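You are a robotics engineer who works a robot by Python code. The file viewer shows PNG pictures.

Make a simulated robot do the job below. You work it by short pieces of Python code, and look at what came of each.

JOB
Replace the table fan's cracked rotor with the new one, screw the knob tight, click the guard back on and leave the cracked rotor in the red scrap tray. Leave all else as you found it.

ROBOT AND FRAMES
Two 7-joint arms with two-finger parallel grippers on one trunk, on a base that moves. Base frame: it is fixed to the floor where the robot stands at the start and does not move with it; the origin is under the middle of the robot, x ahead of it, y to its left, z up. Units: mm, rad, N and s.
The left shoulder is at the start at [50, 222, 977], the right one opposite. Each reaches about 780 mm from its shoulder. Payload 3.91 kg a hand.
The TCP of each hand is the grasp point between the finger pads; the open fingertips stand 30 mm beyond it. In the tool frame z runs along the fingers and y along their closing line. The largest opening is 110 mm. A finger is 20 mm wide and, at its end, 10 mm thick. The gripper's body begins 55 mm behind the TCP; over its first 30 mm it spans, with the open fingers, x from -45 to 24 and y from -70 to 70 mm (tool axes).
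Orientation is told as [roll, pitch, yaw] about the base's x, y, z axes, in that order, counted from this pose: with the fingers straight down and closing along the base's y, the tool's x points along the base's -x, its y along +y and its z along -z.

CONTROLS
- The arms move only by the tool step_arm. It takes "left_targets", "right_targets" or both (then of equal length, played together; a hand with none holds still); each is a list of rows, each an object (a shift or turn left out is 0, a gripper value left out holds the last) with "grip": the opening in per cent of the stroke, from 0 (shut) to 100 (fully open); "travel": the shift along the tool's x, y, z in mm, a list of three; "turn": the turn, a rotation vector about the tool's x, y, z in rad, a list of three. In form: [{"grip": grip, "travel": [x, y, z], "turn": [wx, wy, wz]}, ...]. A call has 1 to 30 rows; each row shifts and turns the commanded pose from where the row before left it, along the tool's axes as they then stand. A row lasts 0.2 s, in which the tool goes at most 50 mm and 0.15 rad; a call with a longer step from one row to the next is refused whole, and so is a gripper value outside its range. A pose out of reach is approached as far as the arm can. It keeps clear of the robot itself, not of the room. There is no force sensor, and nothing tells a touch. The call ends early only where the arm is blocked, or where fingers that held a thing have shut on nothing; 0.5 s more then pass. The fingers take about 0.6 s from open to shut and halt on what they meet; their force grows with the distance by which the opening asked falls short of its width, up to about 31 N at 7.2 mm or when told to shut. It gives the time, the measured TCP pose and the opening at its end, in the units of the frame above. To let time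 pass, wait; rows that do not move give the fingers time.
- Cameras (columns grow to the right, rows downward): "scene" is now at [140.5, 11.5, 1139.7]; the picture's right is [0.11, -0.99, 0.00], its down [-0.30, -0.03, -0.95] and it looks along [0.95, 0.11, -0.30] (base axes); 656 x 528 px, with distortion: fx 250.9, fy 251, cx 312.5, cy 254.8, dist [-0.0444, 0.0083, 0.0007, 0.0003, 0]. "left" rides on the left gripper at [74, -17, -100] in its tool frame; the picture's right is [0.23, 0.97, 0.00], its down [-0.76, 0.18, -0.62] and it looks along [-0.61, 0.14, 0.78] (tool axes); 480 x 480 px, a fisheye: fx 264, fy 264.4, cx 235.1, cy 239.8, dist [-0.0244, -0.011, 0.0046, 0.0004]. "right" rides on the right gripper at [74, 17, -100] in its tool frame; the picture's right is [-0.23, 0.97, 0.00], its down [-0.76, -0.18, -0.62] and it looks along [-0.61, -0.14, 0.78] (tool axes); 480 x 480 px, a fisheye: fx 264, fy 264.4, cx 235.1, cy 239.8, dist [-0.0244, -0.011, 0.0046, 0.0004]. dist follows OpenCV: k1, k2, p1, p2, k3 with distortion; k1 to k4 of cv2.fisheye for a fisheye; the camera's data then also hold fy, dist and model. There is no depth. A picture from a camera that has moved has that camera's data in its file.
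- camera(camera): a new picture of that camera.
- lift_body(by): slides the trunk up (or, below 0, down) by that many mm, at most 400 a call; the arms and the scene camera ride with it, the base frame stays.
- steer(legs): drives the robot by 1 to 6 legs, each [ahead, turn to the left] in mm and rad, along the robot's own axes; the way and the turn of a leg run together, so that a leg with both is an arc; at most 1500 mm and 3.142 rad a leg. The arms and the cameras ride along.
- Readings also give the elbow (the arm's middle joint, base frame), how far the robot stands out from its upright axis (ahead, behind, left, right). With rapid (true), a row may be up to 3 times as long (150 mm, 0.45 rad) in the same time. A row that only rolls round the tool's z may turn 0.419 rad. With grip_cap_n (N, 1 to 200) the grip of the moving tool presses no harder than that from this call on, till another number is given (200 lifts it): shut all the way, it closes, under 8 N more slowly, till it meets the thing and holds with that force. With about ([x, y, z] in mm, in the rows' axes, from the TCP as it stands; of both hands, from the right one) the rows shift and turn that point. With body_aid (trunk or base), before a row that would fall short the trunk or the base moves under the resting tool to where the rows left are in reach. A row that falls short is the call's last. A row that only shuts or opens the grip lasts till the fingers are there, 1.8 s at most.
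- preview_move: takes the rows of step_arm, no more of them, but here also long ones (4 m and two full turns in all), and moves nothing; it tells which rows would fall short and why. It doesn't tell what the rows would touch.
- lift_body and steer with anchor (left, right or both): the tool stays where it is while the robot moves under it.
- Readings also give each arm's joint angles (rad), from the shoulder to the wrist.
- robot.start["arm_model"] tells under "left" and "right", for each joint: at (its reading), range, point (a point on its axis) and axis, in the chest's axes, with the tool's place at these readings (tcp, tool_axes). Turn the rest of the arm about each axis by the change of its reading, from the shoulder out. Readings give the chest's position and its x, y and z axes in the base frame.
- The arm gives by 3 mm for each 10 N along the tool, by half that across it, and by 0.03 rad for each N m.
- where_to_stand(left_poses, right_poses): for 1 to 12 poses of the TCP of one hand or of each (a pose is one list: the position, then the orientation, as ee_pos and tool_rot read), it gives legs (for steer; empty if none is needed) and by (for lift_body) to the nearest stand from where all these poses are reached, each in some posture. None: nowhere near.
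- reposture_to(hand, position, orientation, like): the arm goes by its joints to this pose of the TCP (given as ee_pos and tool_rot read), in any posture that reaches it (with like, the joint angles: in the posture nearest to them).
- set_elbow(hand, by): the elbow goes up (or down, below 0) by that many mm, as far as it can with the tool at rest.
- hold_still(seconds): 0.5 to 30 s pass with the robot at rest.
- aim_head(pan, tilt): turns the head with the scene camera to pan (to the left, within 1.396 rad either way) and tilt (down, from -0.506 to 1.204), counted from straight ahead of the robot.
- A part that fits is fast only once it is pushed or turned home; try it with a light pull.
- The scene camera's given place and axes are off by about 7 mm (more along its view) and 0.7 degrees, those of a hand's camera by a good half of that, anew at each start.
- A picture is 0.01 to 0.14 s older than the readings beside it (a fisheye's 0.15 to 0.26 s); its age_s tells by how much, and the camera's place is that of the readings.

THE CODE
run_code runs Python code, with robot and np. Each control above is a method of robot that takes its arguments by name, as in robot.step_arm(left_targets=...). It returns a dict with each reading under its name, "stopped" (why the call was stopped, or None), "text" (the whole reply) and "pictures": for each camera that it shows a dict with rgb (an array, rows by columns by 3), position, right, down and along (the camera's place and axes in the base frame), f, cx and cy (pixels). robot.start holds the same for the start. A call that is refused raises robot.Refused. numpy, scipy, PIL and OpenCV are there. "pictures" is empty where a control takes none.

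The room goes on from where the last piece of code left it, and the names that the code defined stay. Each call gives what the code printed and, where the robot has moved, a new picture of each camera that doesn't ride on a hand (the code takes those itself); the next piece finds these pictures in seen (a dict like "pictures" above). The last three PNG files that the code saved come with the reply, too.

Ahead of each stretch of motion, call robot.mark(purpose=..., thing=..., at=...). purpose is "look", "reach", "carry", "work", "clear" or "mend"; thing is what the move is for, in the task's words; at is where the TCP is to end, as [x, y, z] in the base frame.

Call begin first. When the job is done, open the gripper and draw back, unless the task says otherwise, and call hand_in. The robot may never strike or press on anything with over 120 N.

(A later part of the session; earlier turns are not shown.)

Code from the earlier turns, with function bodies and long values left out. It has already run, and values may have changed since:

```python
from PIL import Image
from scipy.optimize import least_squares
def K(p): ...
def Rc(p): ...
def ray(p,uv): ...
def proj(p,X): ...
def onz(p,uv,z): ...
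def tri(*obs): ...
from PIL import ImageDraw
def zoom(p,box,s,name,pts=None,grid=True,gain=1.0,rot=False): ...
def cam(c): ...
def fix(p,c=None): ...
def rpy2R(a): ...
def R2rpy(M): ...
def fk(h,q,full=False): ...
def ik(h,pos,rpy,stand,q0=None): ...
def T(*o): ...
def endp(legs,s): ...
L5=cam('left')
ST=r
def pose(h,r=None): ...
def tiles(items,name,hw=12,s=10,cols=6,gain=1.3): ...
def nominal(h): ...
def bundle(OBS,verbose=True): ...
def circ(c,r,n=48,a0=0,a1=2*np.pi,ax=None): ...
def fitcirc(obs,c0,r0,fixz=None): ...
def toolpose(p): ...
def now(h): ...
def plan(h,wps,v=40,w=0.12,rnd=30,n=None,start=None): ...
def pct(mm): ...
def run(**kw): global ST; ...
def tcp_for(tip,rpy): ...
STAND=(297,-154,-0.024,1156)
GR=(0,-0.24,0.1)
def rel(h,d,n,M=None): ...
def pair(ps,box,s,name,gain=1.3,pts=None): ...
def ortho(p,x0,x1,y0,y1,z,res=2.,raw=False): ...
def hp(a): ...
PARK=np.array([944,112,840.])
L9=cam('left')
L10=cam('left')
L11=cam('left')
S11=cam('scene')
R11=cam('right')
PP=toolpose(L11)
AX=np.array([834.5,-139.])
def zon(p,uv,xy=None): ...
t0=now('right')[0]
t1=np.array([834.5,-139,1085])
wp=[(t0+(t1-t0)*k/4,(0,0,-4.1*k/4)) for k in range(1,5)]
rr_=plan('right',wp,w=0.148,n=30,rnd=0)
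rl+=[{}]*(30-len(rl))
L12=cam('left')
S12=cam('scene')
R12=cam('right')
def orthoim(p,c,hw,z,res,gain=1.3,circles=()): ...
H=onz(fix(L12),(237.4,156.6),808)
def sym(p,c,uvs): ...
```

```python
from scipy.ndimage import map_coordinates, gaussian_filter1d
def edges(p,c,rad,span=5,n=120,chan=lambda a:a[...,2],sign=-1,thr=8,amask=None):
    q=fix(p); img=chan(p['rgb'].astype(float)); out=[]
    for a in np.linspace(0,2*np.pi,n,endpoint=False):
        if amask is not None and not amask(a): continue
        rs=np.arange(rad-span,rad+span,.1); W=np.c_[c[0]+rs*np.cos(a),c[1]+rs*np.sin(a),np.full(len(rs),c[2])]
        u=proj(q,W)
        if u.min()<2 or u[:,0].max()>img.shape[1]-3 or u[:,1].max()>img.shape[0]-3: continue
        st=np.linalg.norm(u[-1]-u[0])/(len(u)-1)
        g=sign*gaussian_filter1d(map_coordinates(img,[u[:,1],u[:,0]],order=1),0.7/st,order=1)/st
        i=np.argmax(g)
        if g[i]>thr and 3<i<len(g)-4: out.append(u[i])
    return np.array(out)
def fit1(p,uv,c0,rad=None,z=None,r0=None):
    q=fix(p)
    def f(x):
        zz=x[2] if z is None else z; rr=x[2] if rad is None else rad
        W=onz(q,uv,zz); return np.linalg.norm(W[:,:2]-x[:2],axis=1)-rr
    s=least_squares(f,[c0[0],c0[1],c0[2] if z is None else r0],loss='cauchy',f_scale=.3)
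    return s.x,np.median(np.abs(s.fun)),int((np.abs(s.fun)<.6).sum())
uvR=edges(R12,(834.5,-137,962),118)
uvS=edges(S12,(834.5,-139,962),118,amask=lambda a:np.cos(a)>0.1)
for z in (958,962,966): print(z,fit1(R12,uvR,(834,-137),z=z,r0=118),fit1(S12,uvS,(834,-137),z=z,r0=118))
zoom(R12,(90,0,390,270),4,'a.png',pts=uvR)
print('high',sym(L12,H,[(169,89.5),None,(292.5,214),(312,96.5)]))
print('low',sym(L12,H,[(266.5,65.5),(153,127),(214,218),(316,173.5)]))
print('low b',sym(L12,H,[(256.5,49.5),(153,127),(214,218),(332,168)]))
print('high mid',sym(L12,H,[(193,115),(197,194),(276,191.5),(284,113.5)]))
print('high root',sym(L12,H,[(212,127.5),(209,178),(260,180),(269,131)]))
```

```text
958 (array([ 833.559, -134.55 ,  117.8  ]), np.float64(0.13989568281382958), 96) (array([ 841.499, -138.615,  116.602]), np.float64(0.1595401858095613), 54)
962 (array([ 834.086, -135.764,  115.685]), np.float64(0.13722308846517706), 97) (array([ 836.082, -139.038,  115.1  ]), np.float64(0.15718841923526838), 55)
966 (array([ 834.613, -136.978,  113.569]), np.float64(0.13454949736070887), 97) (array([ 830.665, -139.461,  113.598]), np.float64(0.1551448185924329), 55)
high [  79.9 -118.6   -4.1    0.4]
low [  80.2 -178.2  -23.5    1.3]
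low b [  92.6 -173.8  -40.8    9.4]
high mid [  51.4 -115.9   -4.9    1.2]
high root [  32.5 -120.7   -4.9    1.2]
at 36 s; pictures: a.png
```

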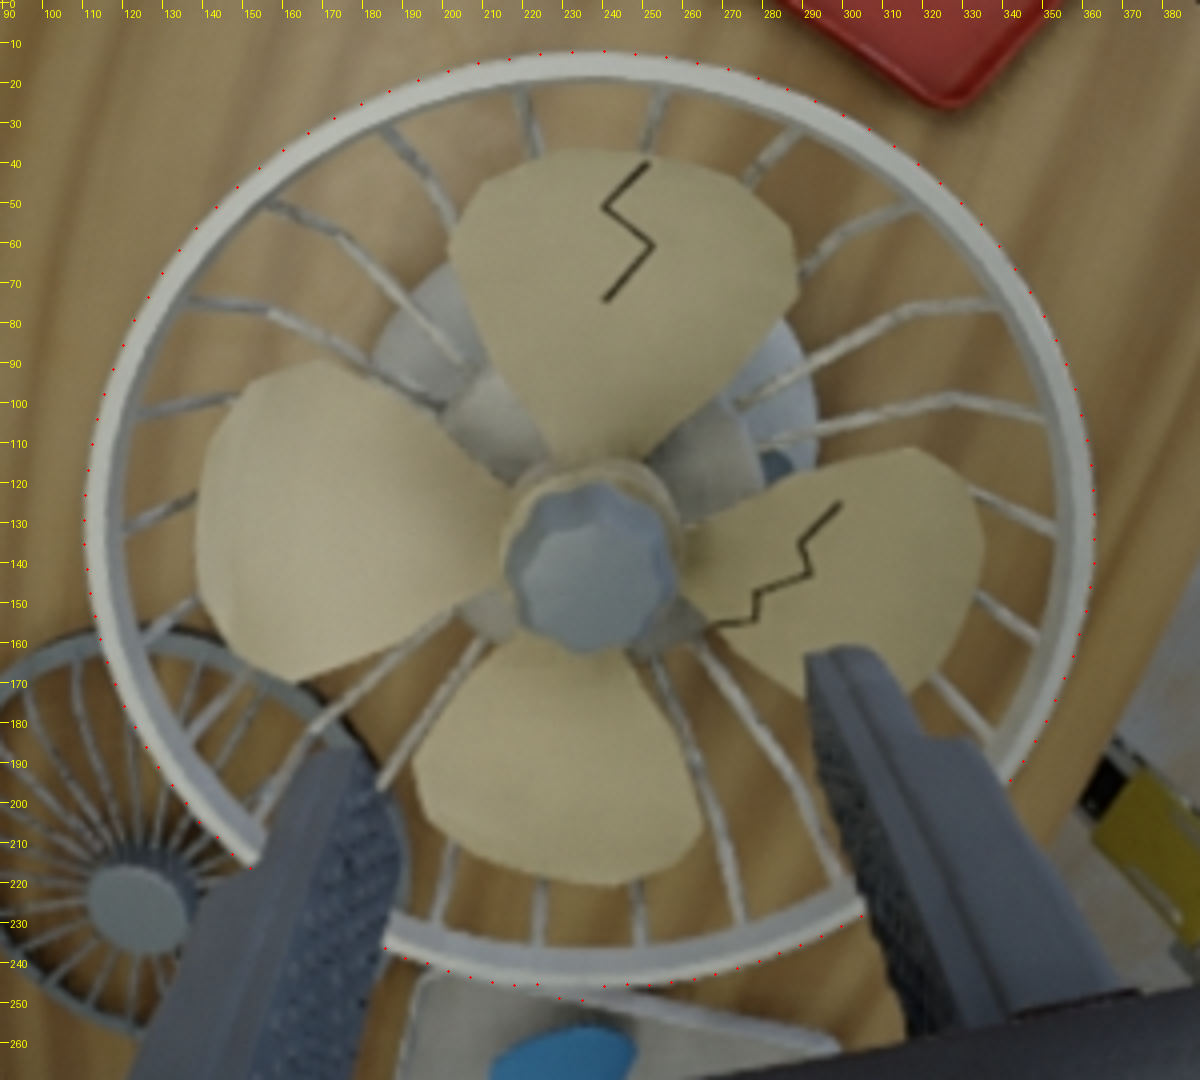

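```python
KY=np.radians(83.5)
run(right=plan('right',[((834.3,-137,1008),(0,0,KY))],v=25,w=0.14))
R13=cam('right');S13=cam('scene');print(toolpose(R13)[0],R2rpy(toolpose(R13)[1]))
def rim(p,c0=(834.5,-138,963),rad=115.,**k):
    c=np.array(c0,float)
    for sp in (7,3):
        uv=edges(p,c,rad,span=sp,**k); c,e,n=fit1(p,uv,c,rad=rad)
    return c,e,n
c13=rim(R13);print(c13)
Image.fromarray(np.hstack([orthoim(R13,c13[0],30,z+c13[0][2]-963,.1,circles=(rad,)) for z,rad in((946,21),(958,17.5),(969,14))])).save('a.png')
zoom(R13,(40,0,440,320),3,'b.png',pts=proj(fix(R13),circ(c13[0],115)))
t,M=toolpose(R13);w=ST['right_grip_width']/2
zoom(S13,(235,165,305,245),12,'c.png',pts=proj(fix(S13),[t+M@np.array([x,y,30]) for x in(-9.5,9.5) for y in (-w,w)]),gain=1.4)
```

```text
right [833.3, -138.4, 1006.2] [0.0, 0.001, 1.461] w 59.3 q [1.918, -0.133, -2.175, 0.864, -0.874, 1.358, 2.464]
t 38.0 chest [297.0, -153.8, 1156.3] stopped None
[ 834.178 -137.205 1009.083] [ 0.002 -0.     1.464]
(array([ 834.074, -136.725,  963.075]), np.float64(0.12223581674788875), 67)
at 38 s; pictures: scene, a.png, b.png, c.png
```

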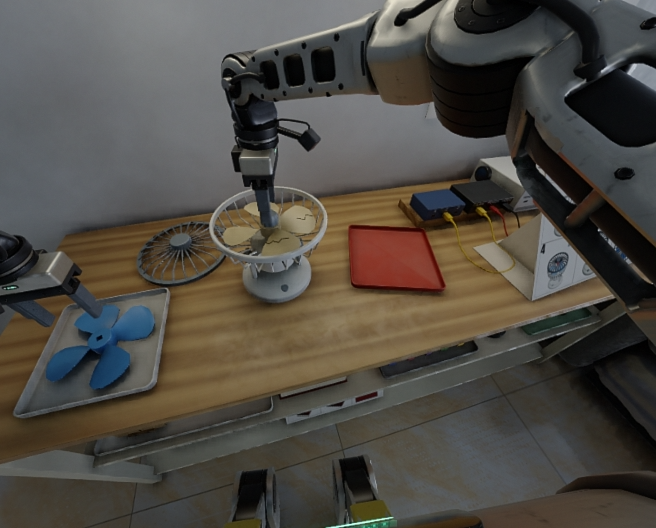

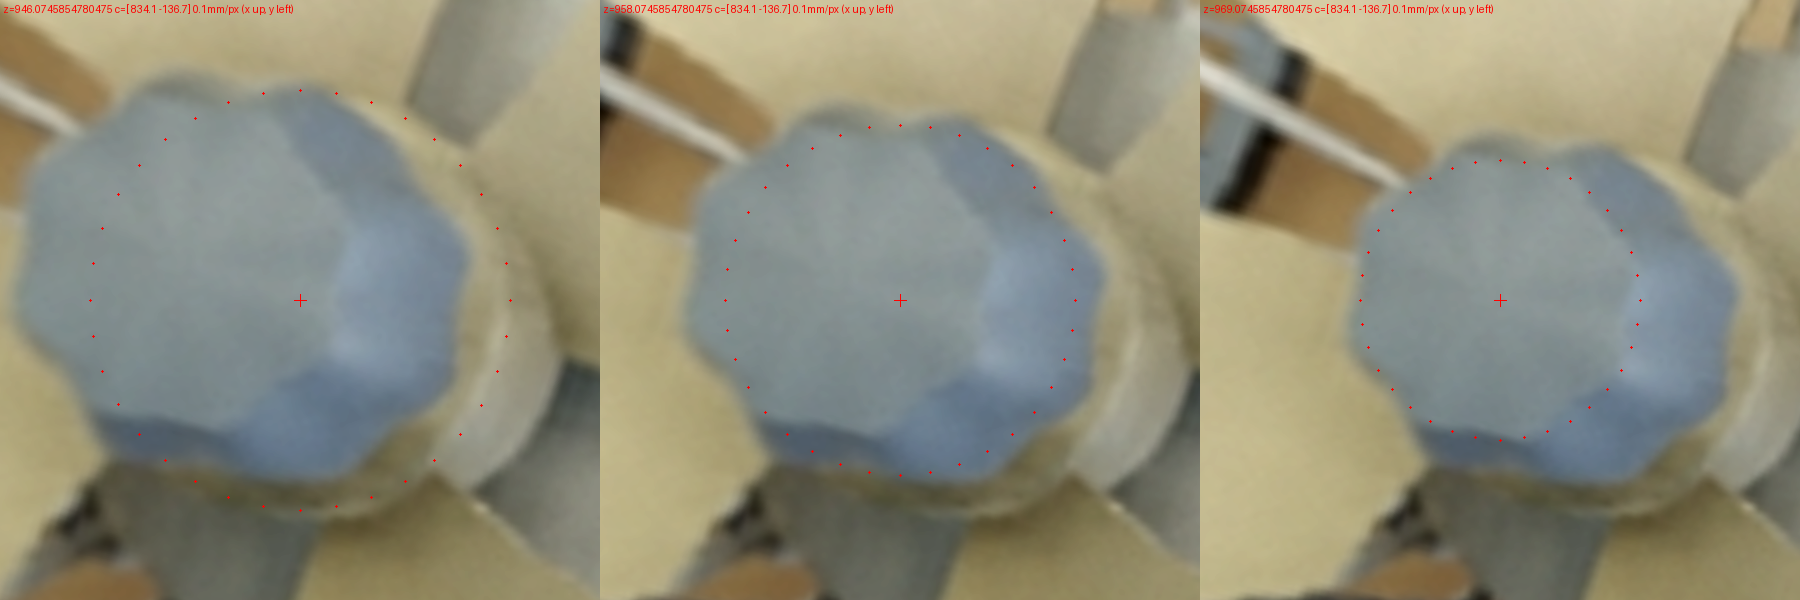

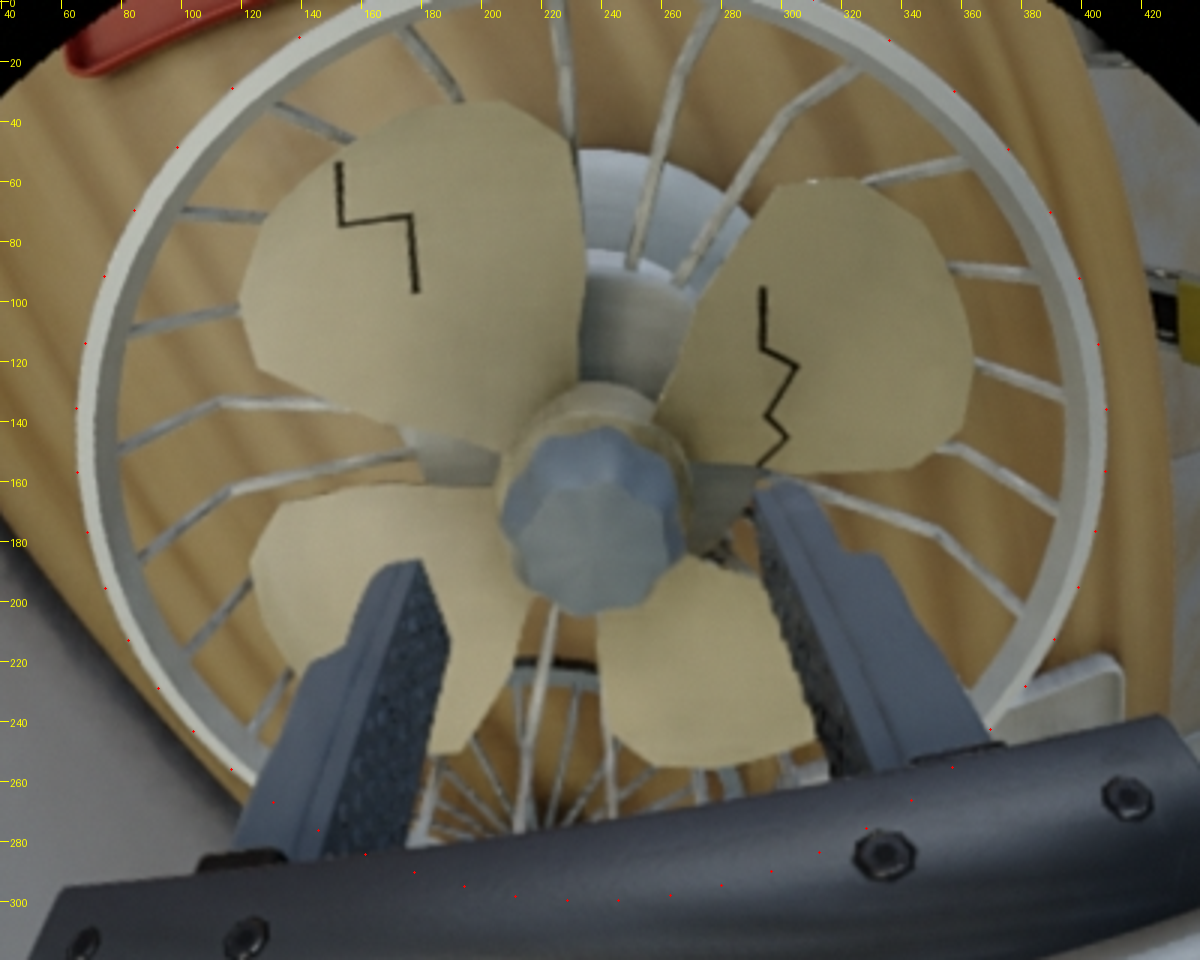

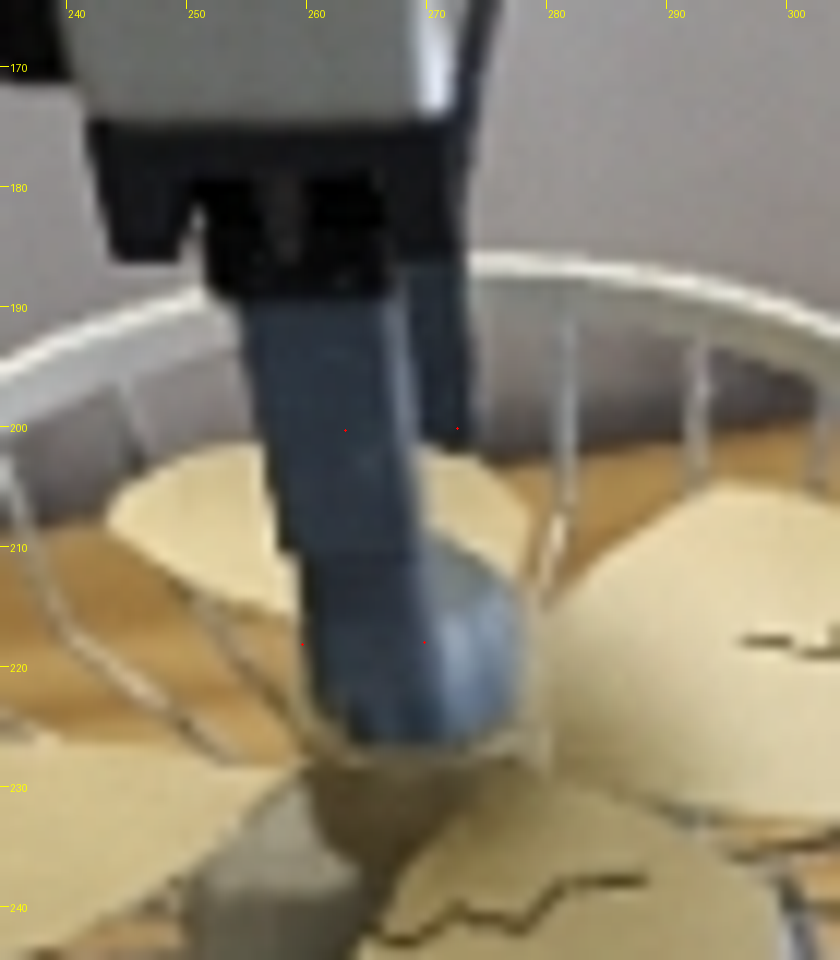

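```python
KG=np.array([834.1,-137.2,980.5])
rows=plan('right',[(KG,(0,0,KY))],v=20); rows[1]['grip']=pct(48)
run(right=rows+[{},{'grip':0},{}])
R14=cam('right');S14=cam('scene');print(toolpose(R14)[0],rim(R14))
def roll(a,n): return [{'turn':[0,0,float(-a/n)]} for _ in range(n)]   # a>0: anticlockwise seen from above
if 28<ST['right_grip_width']<39:
    robot.mark(purpose='work',thing='knob',at=list(KG))
    run(right=roll(0.25,4))
R15=cam('right');S15=cam('scene');print(toolpose(R15)[0],rim(R15))
pair([S14,S15],(195,150,340,315),5,'a.png')
pair([R14,R15],(60,0,420,300),2.3,'b.png')
```

```text
right [833.6, -140.0, 978.4] [-0.006, 0.002, 1.455] w 42.6 q [1.878, -0.131, -2.197, 0.894, -0.899, 1.293, 2.492]
t 40.0 chest [297.0, -153.7, 1156.3] stopped None
[ 832.668 -138.268  979.606] (array([ 833.511, -136.954,  962.561]), np.float64(0.09984291500290254), 58)
[ 832.668 -138.268  979.606] (array([ 833.508, -136.959,  962.561]), np.float64(0.10307616427739674), 58)
at 40 s; pictures: scene, a.png, b.png
```

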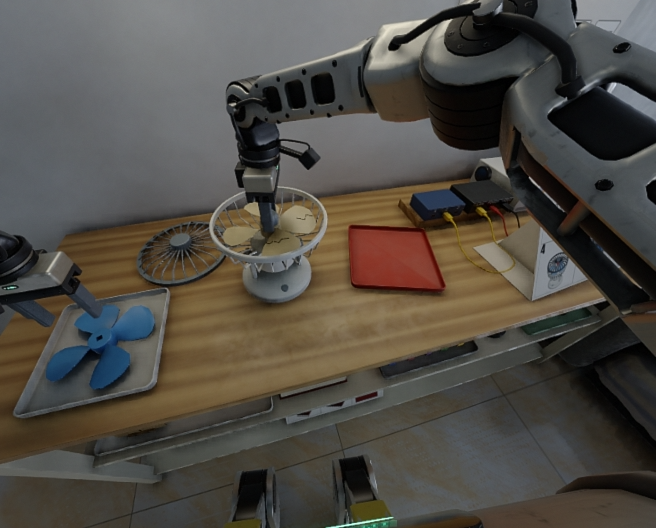

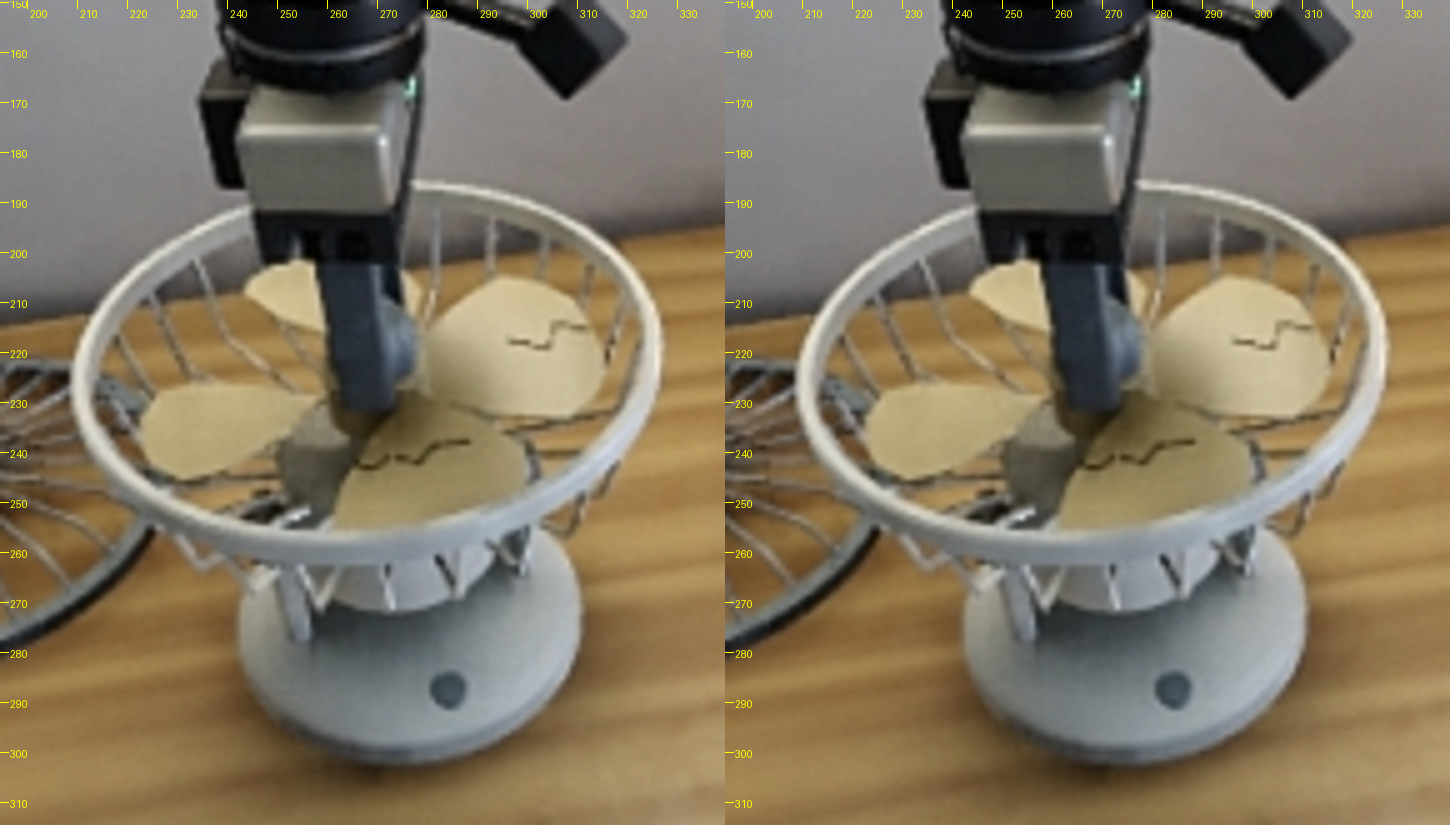

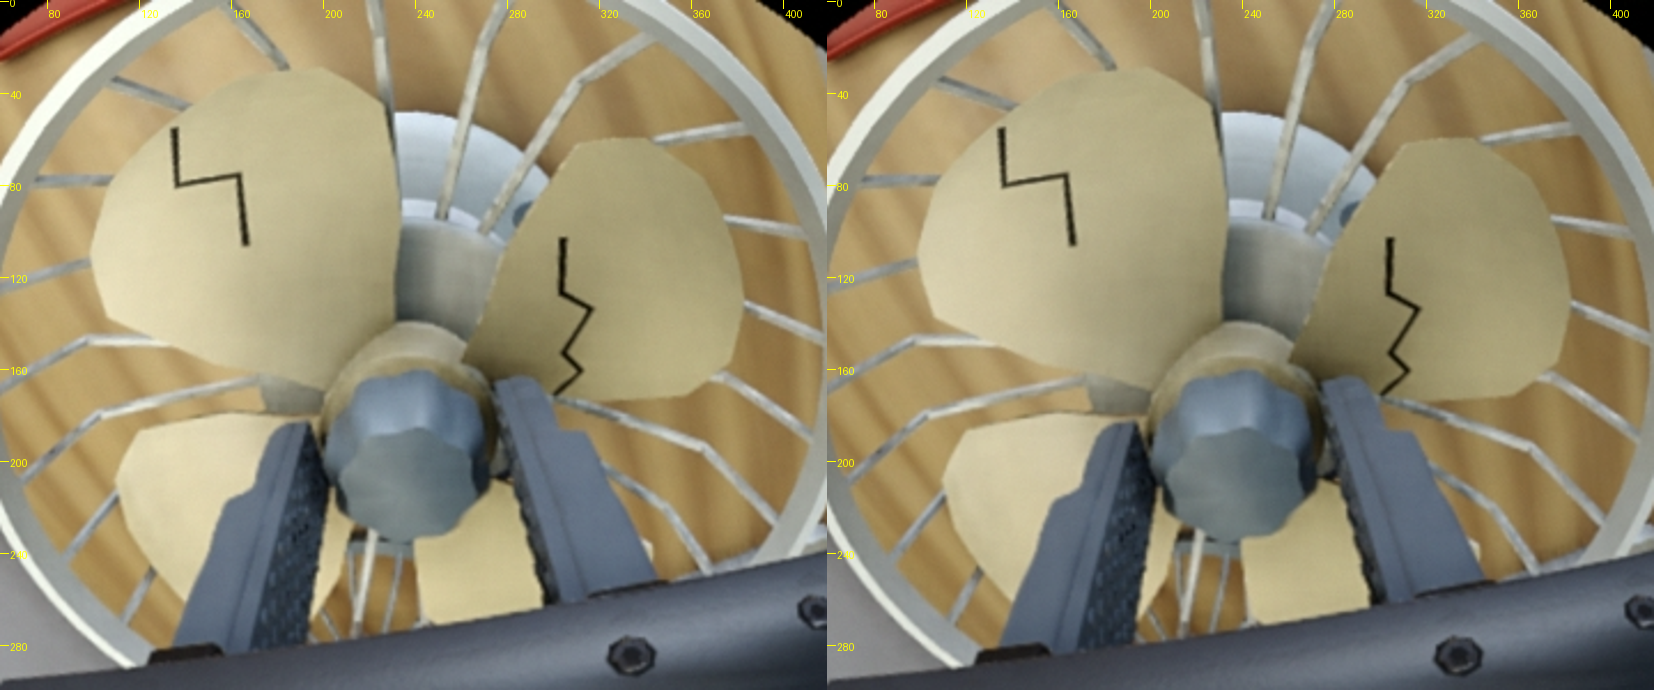

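```python
KG=np.array([833.5,-137.3,984])
robot.mark(purpose='mend',thing='knob',at=list(KG))
run(right=[{'grip':pct(48)}]+rel('right',(0.3,0.6,4),2)+[{},{'grip':0},{}])
R14b=R14
R14=cam('right');S14=cam('scene');print(toolpose(R14)[0],rim(R14))
if 28<ST['right_grip_width']<39:
    robot.mark(purpose='work',thing='knob',at=list(KG))
    run(right=roll(0.25,4))
R15=cam('right');S15=cam('scene');print(toolpose(R15)[0],rim(R15))
pair([S14,S15],(195,150,340,315),5,'a.png')
pair([R14,R15],(60,0,420,300),2.3,'b.png')
```

```text
right [832.7, -137.3, 981.2] [-0.006, 0.002, 1.453] w 33.5 q [1.881, -0.134, -2.192, 0.883, -0.895, 1.304, 2.491]
t 41.8 chest [297.0, -153.8, 1156.3] stopped None
[ 833.005 -136.767  983.862] (array([ 833.238, -136.648,  963.018]), np.float64(0.12910955915567257), 59)
right [832.6, -137.4, 981.2] [-0.004, 0.001, 1.697] w 33.5 q [1.869, -0.126, -2.161, 0.883, -0.929, 1.316, 2.255]
t 43.0 chest [296.8, -153.5, 1156.3] stopped None
[ 833.325 -136.588  984.033] (array([ 833.488, -136.238,  963.173]), np.float64(0.15097568757271773), 60)
at 43 s; pictures: scene, a.png, b.png
```

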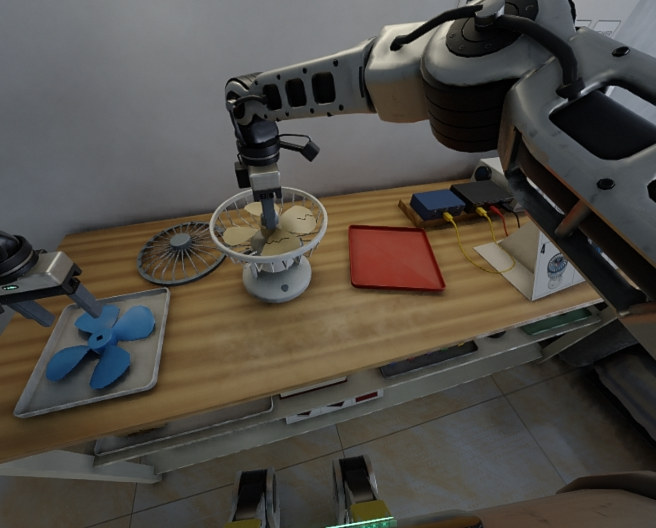

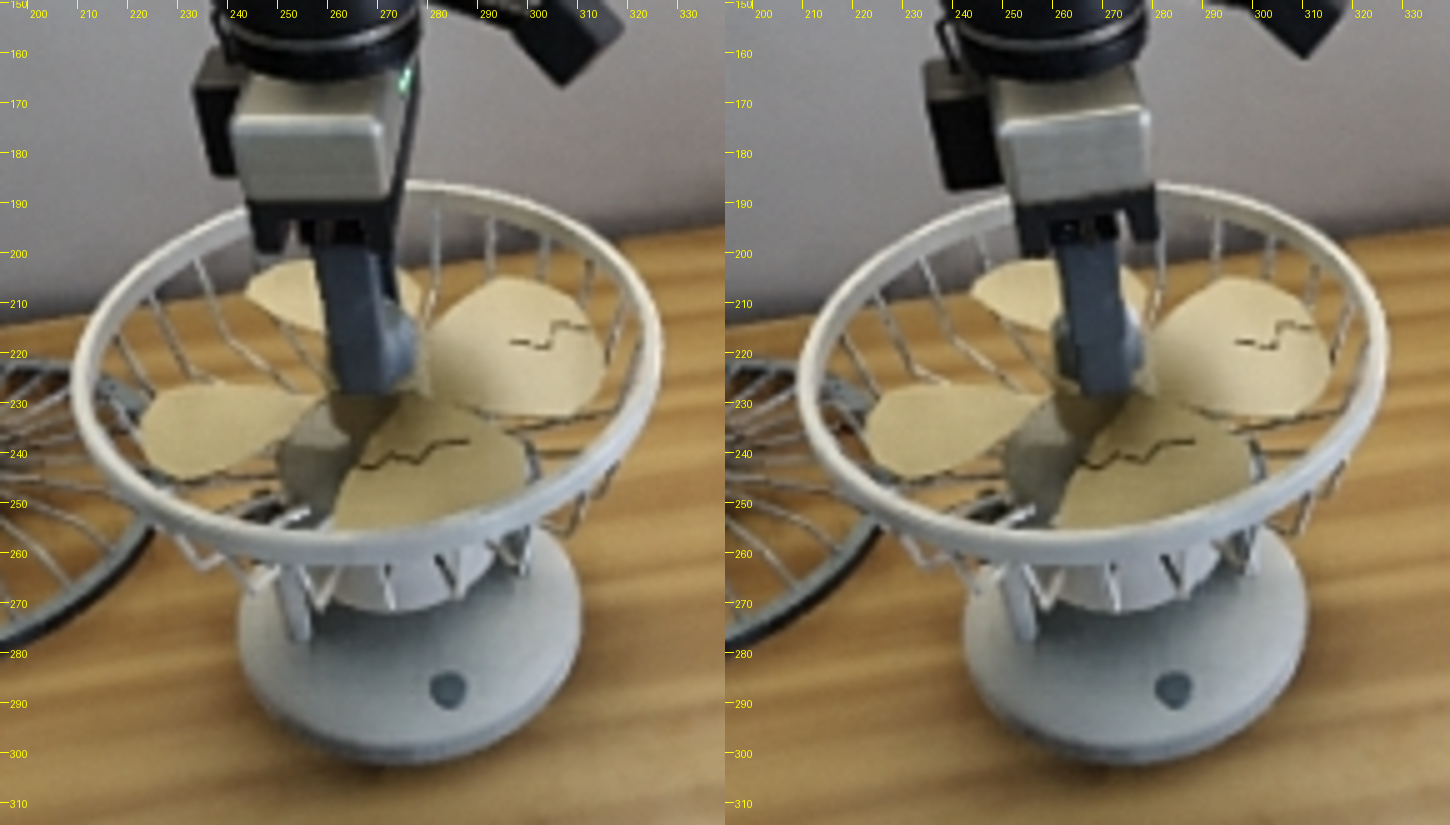

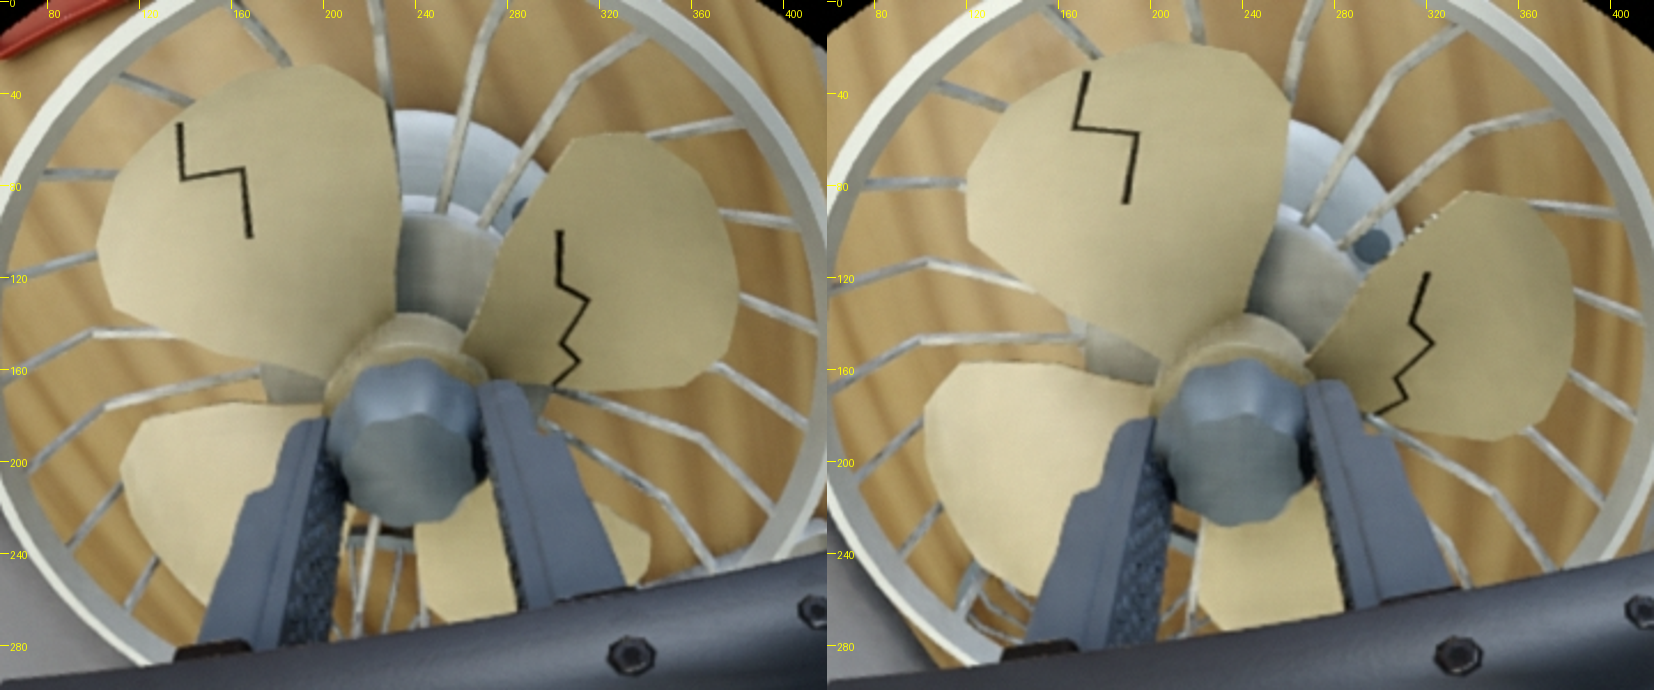

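```python
def screw(a,pitch,step=0.38):
    n=int(np.ceil(abs(a)/step))+1; w=np.ones(n); w[0]=w[-1]=.5; w=w/w.sum()*a
    return [{'turn':[0,0,float(-x)],'travel':[0,0,float(-x/2/np.pi*pitch)]} for x in w]
try:
    run(right=screw(2.6,2.0)); STEP=0.38
except robot.Refused as e:
    print(e); STEP=0.148; run(right=screw(2.6,2.0,STEP))
R16=cam('right');S16=cam('scene')
def relrim(p,**k):
    t,M=toolpose(p); c=rim(p,**k); return 'tcp',t.round(1),'rim',c[0].round(1),'in tool',((c[0]-t)@M).round(2),c[2]
for p in (R14,R15,R16): print(relrim(p))
pair([S15,S16],(195,150,340,315),5,'a.png')
pair([R15,R16],(180,120,300,240),7,'b.png')
```

```text
right [833.8, -139.5, 981.7] [0.0, 0.0, -1.981] w 33.5 q [1.765, -0.075, -1.918, 0.876, -1.189, 1.428, -0.295]
t 45.3 chest [297.1, -154.0, 1155.8] stopped None
('tcp', array([ 833. , -136.8,  983.9]), 'rim', array([ 833.2, -136.6,  963. ]), 'in tool', array([-0.15, -0.11, 20.84]), 59)
('tcp', array([ 833.3, -136.6,  984. ]), 'rim', array([ 833.5, -136.2,  963.2]), 'in tool', array([-0.31, -0.12, 20.86]), 60)
('tcp', array([ 833.8, -139.1,  983.8]), 'rim', array([ 833.5, -139.4,  962.4]), 'in tool', array([-0.32, -0.15, 21.39]), 61)
at 45 s; pictures: scene, a.png, b.png
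```

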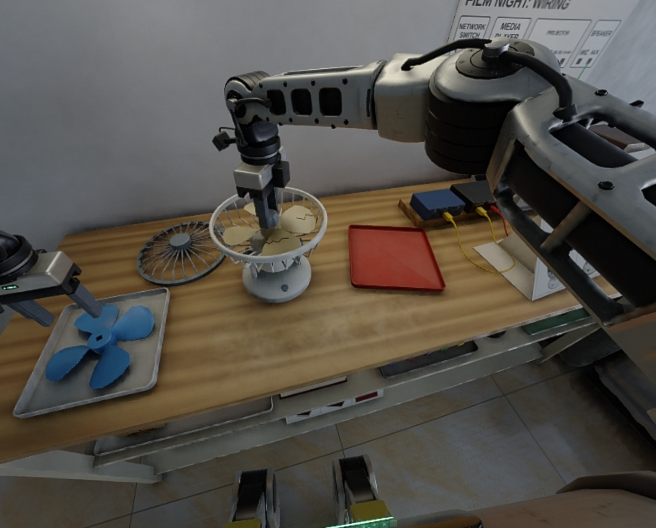

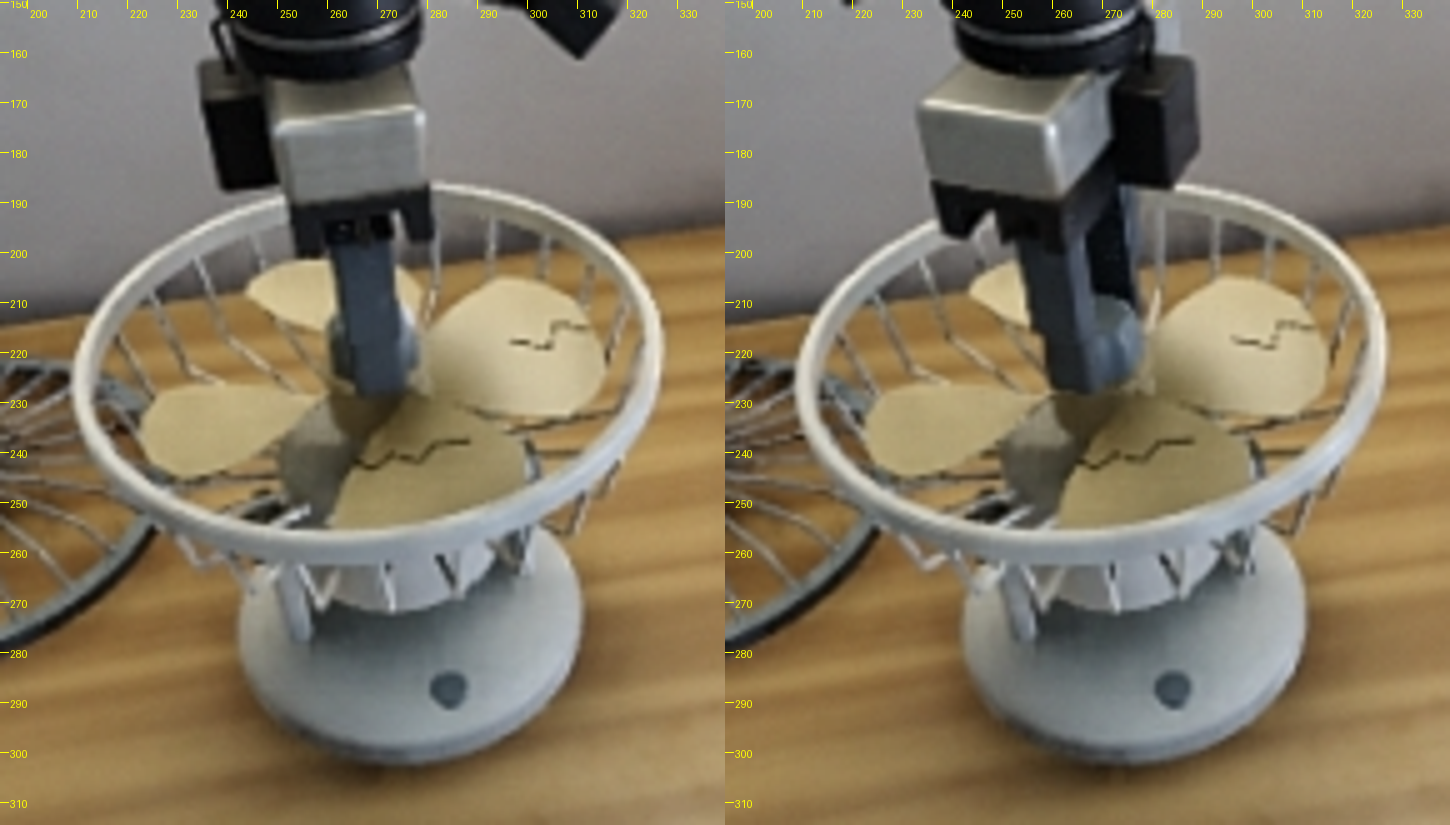

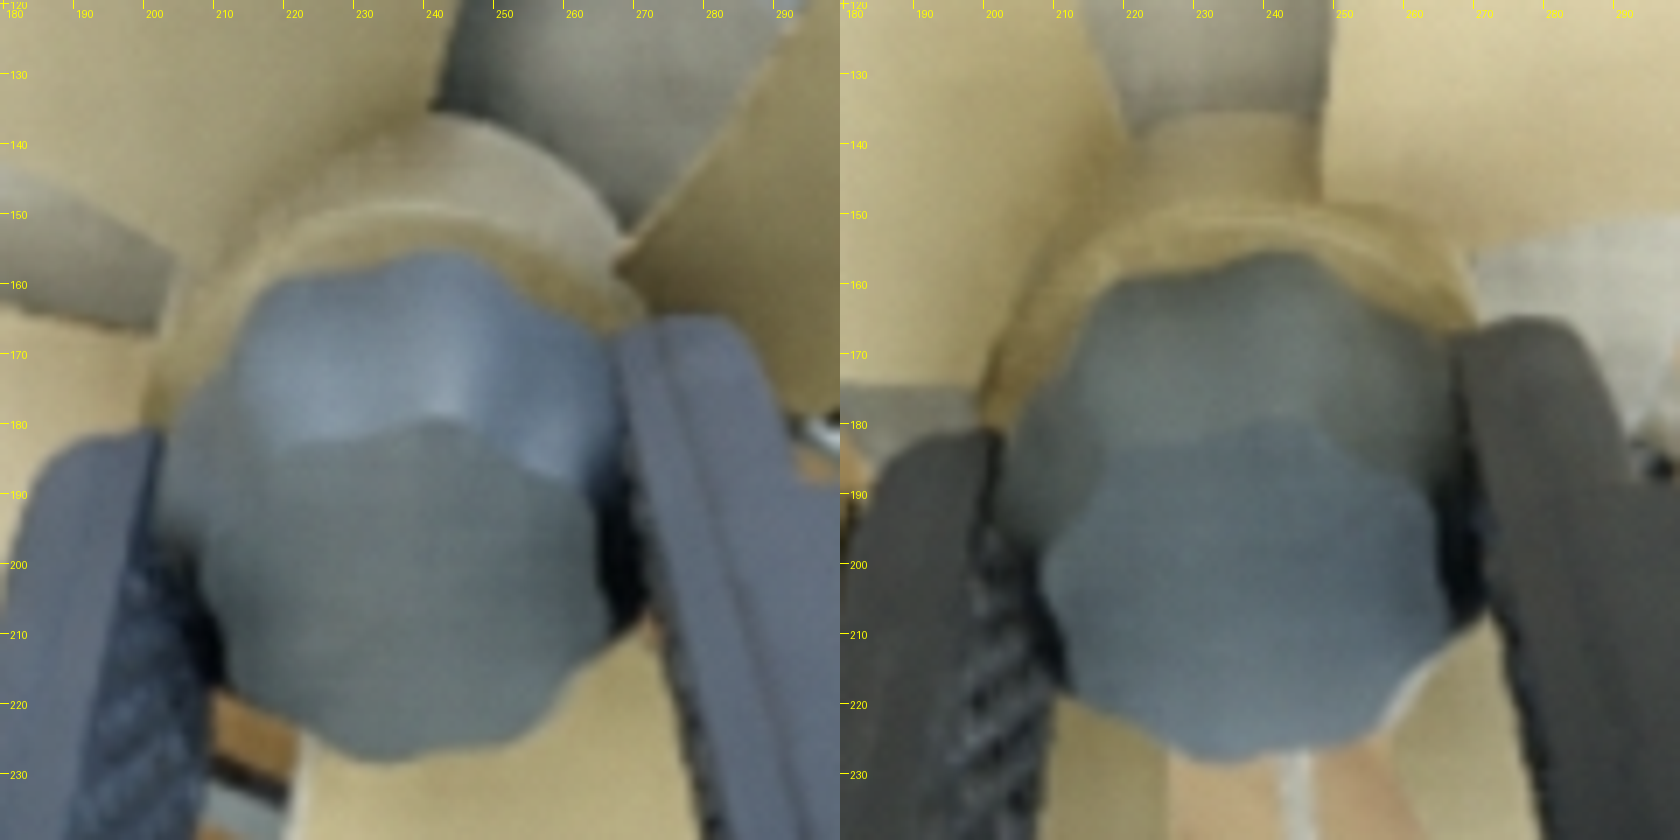

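```python
run(right=screw(2.5,5.0,STEP))
R17=cam('right');S17=cam('scene')
print(relrim(R17))
pair([S16,S17],(195,150,340,315),5,'a.png')
pair([R16,R17],(180,120,300,240),7,'b.png')
```

```text
right [834.3, -139.0, 982.2] [0.0, -0.002, 0.524] w 33.5 q [1.702, -0.056, -1.775, 0.878, -1.335, 1.492, -2.777]
t 47.3 chest [297.4, -153.8, 1155.9] stopped None
('tcp', array([ 834.5, -137.2,  983.8]), 'rim', array([ 834.7, -137.1,  961.9]), 'in tool', array([-0.18,  0.04, 21.89]), 61)
at 47 s; pictures: scene, a.png, b.png
```

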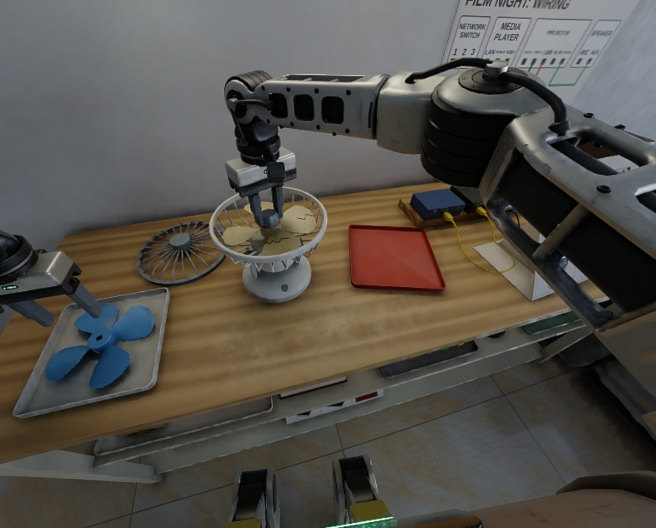

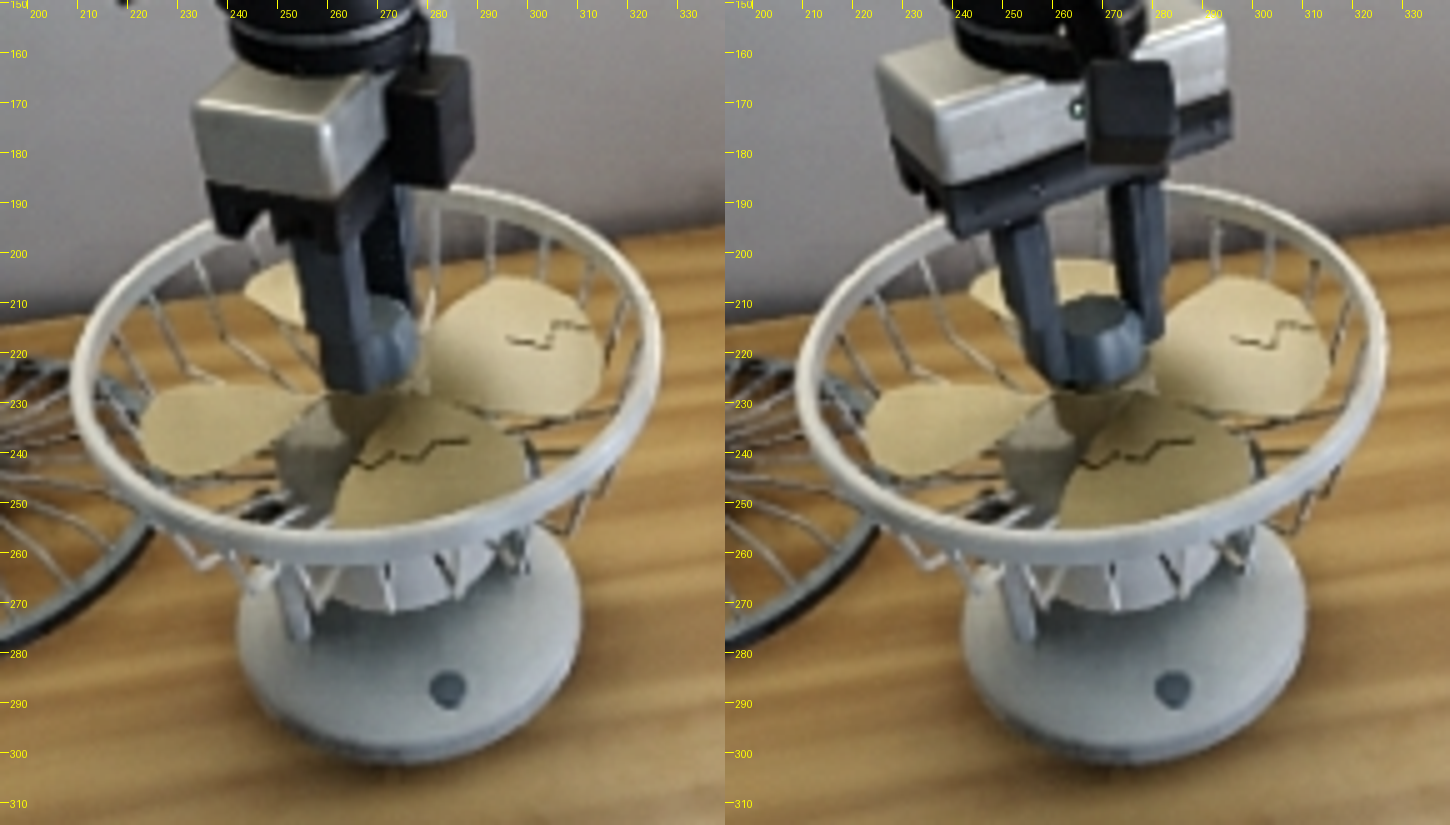

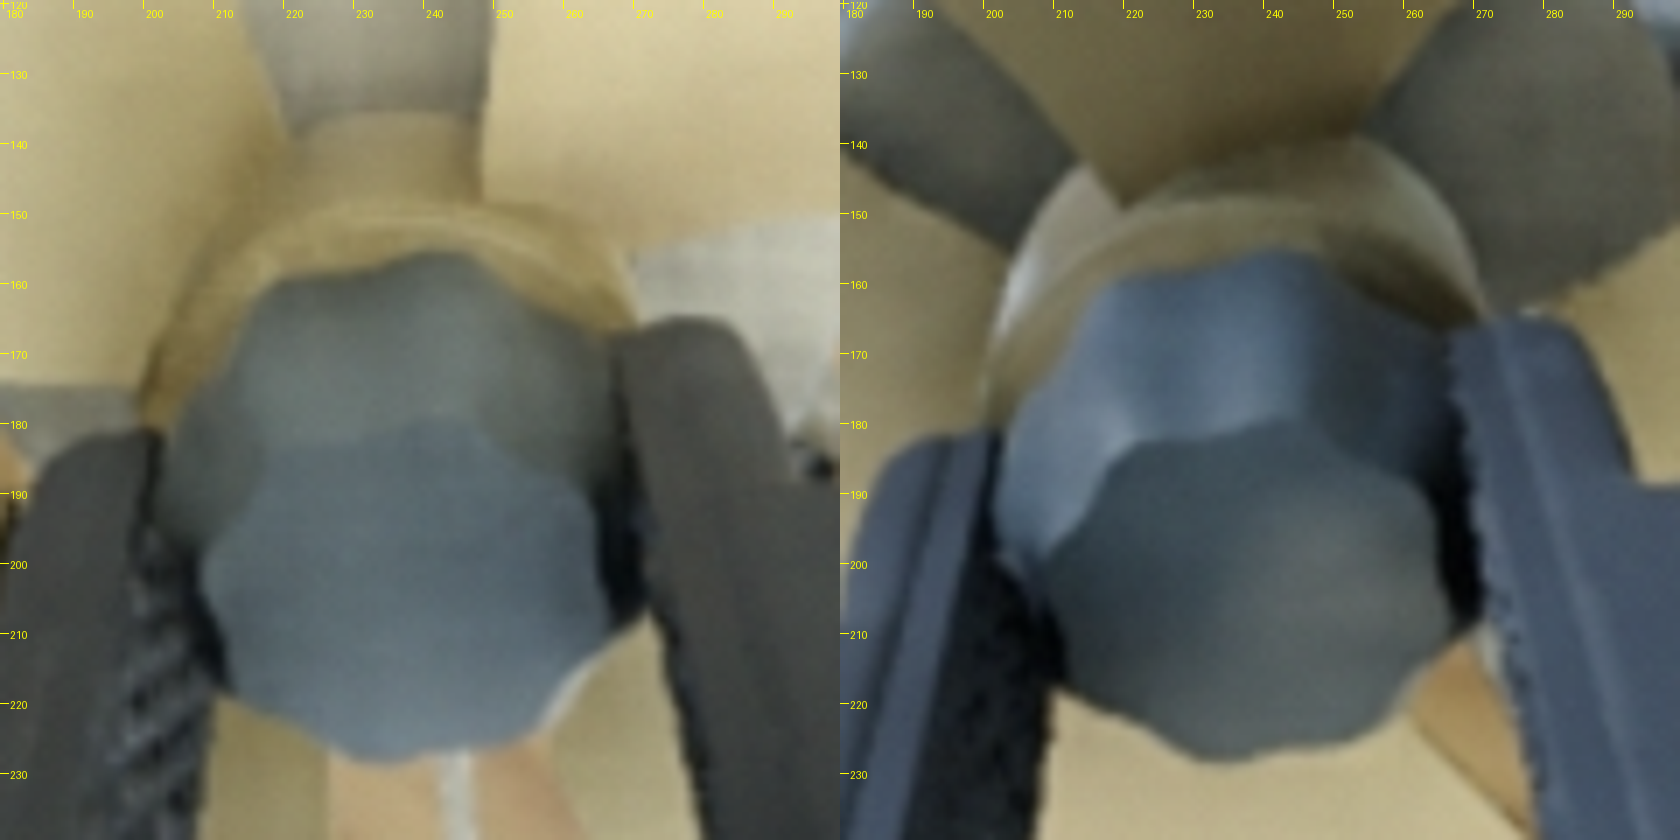

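```python
SW=7*np.pi/4
run(right=[{'grip':pct(48)}]+screw(-SW,1.8,STEP)+[{},{'grip':0}])
R18=cam('right');print(relrim(R18))
if 31<ST['right_grip_width']<37:
    run(right=screw(SW,3.4,STEP))
R19=cam('right');S19=cam('scene')
print(relrim(R19))
pair([S17,S19],(195,150,340,315),5,'a.png')
pair([R18,R19],(180,120,300,240),7,'b.png')
```

```text
right [832.4, -137.2, 983.0] [-0.005, 0.002, 1.305] w 33.5 q [1.88, -0.134, -2.18, 0.878, -0.906, 1.314, 2.641]
t 52.0 chest [297.0, -153.7, 1155.8] stopped None
('tcp', array([ 833.4, -136.4,  984.8]), 'rim', array([ 833.8, -136.7,  962.5]), 'in tool', array([ 0.21, -0.26, 22.36]), 60)
right [834.2, -137.7, 984.3] [0.0, -0.003, 0.521] w 33.5 q [1.689, -0.052, -1.747, 0.878, -1.365, 1.504, -2.773]
t 55.6 chest [297.3, -154.5, 1155.9] stopped None
('tcp', array([ 836.6, -137.8,  985.9]), 'rim', array([ 836.5, -138.1,  962.5]), 'in tool', array([ 0.35, -0.25, 23.44]), 62)
at 56 s; pictures: scene, a.png, b.png
```

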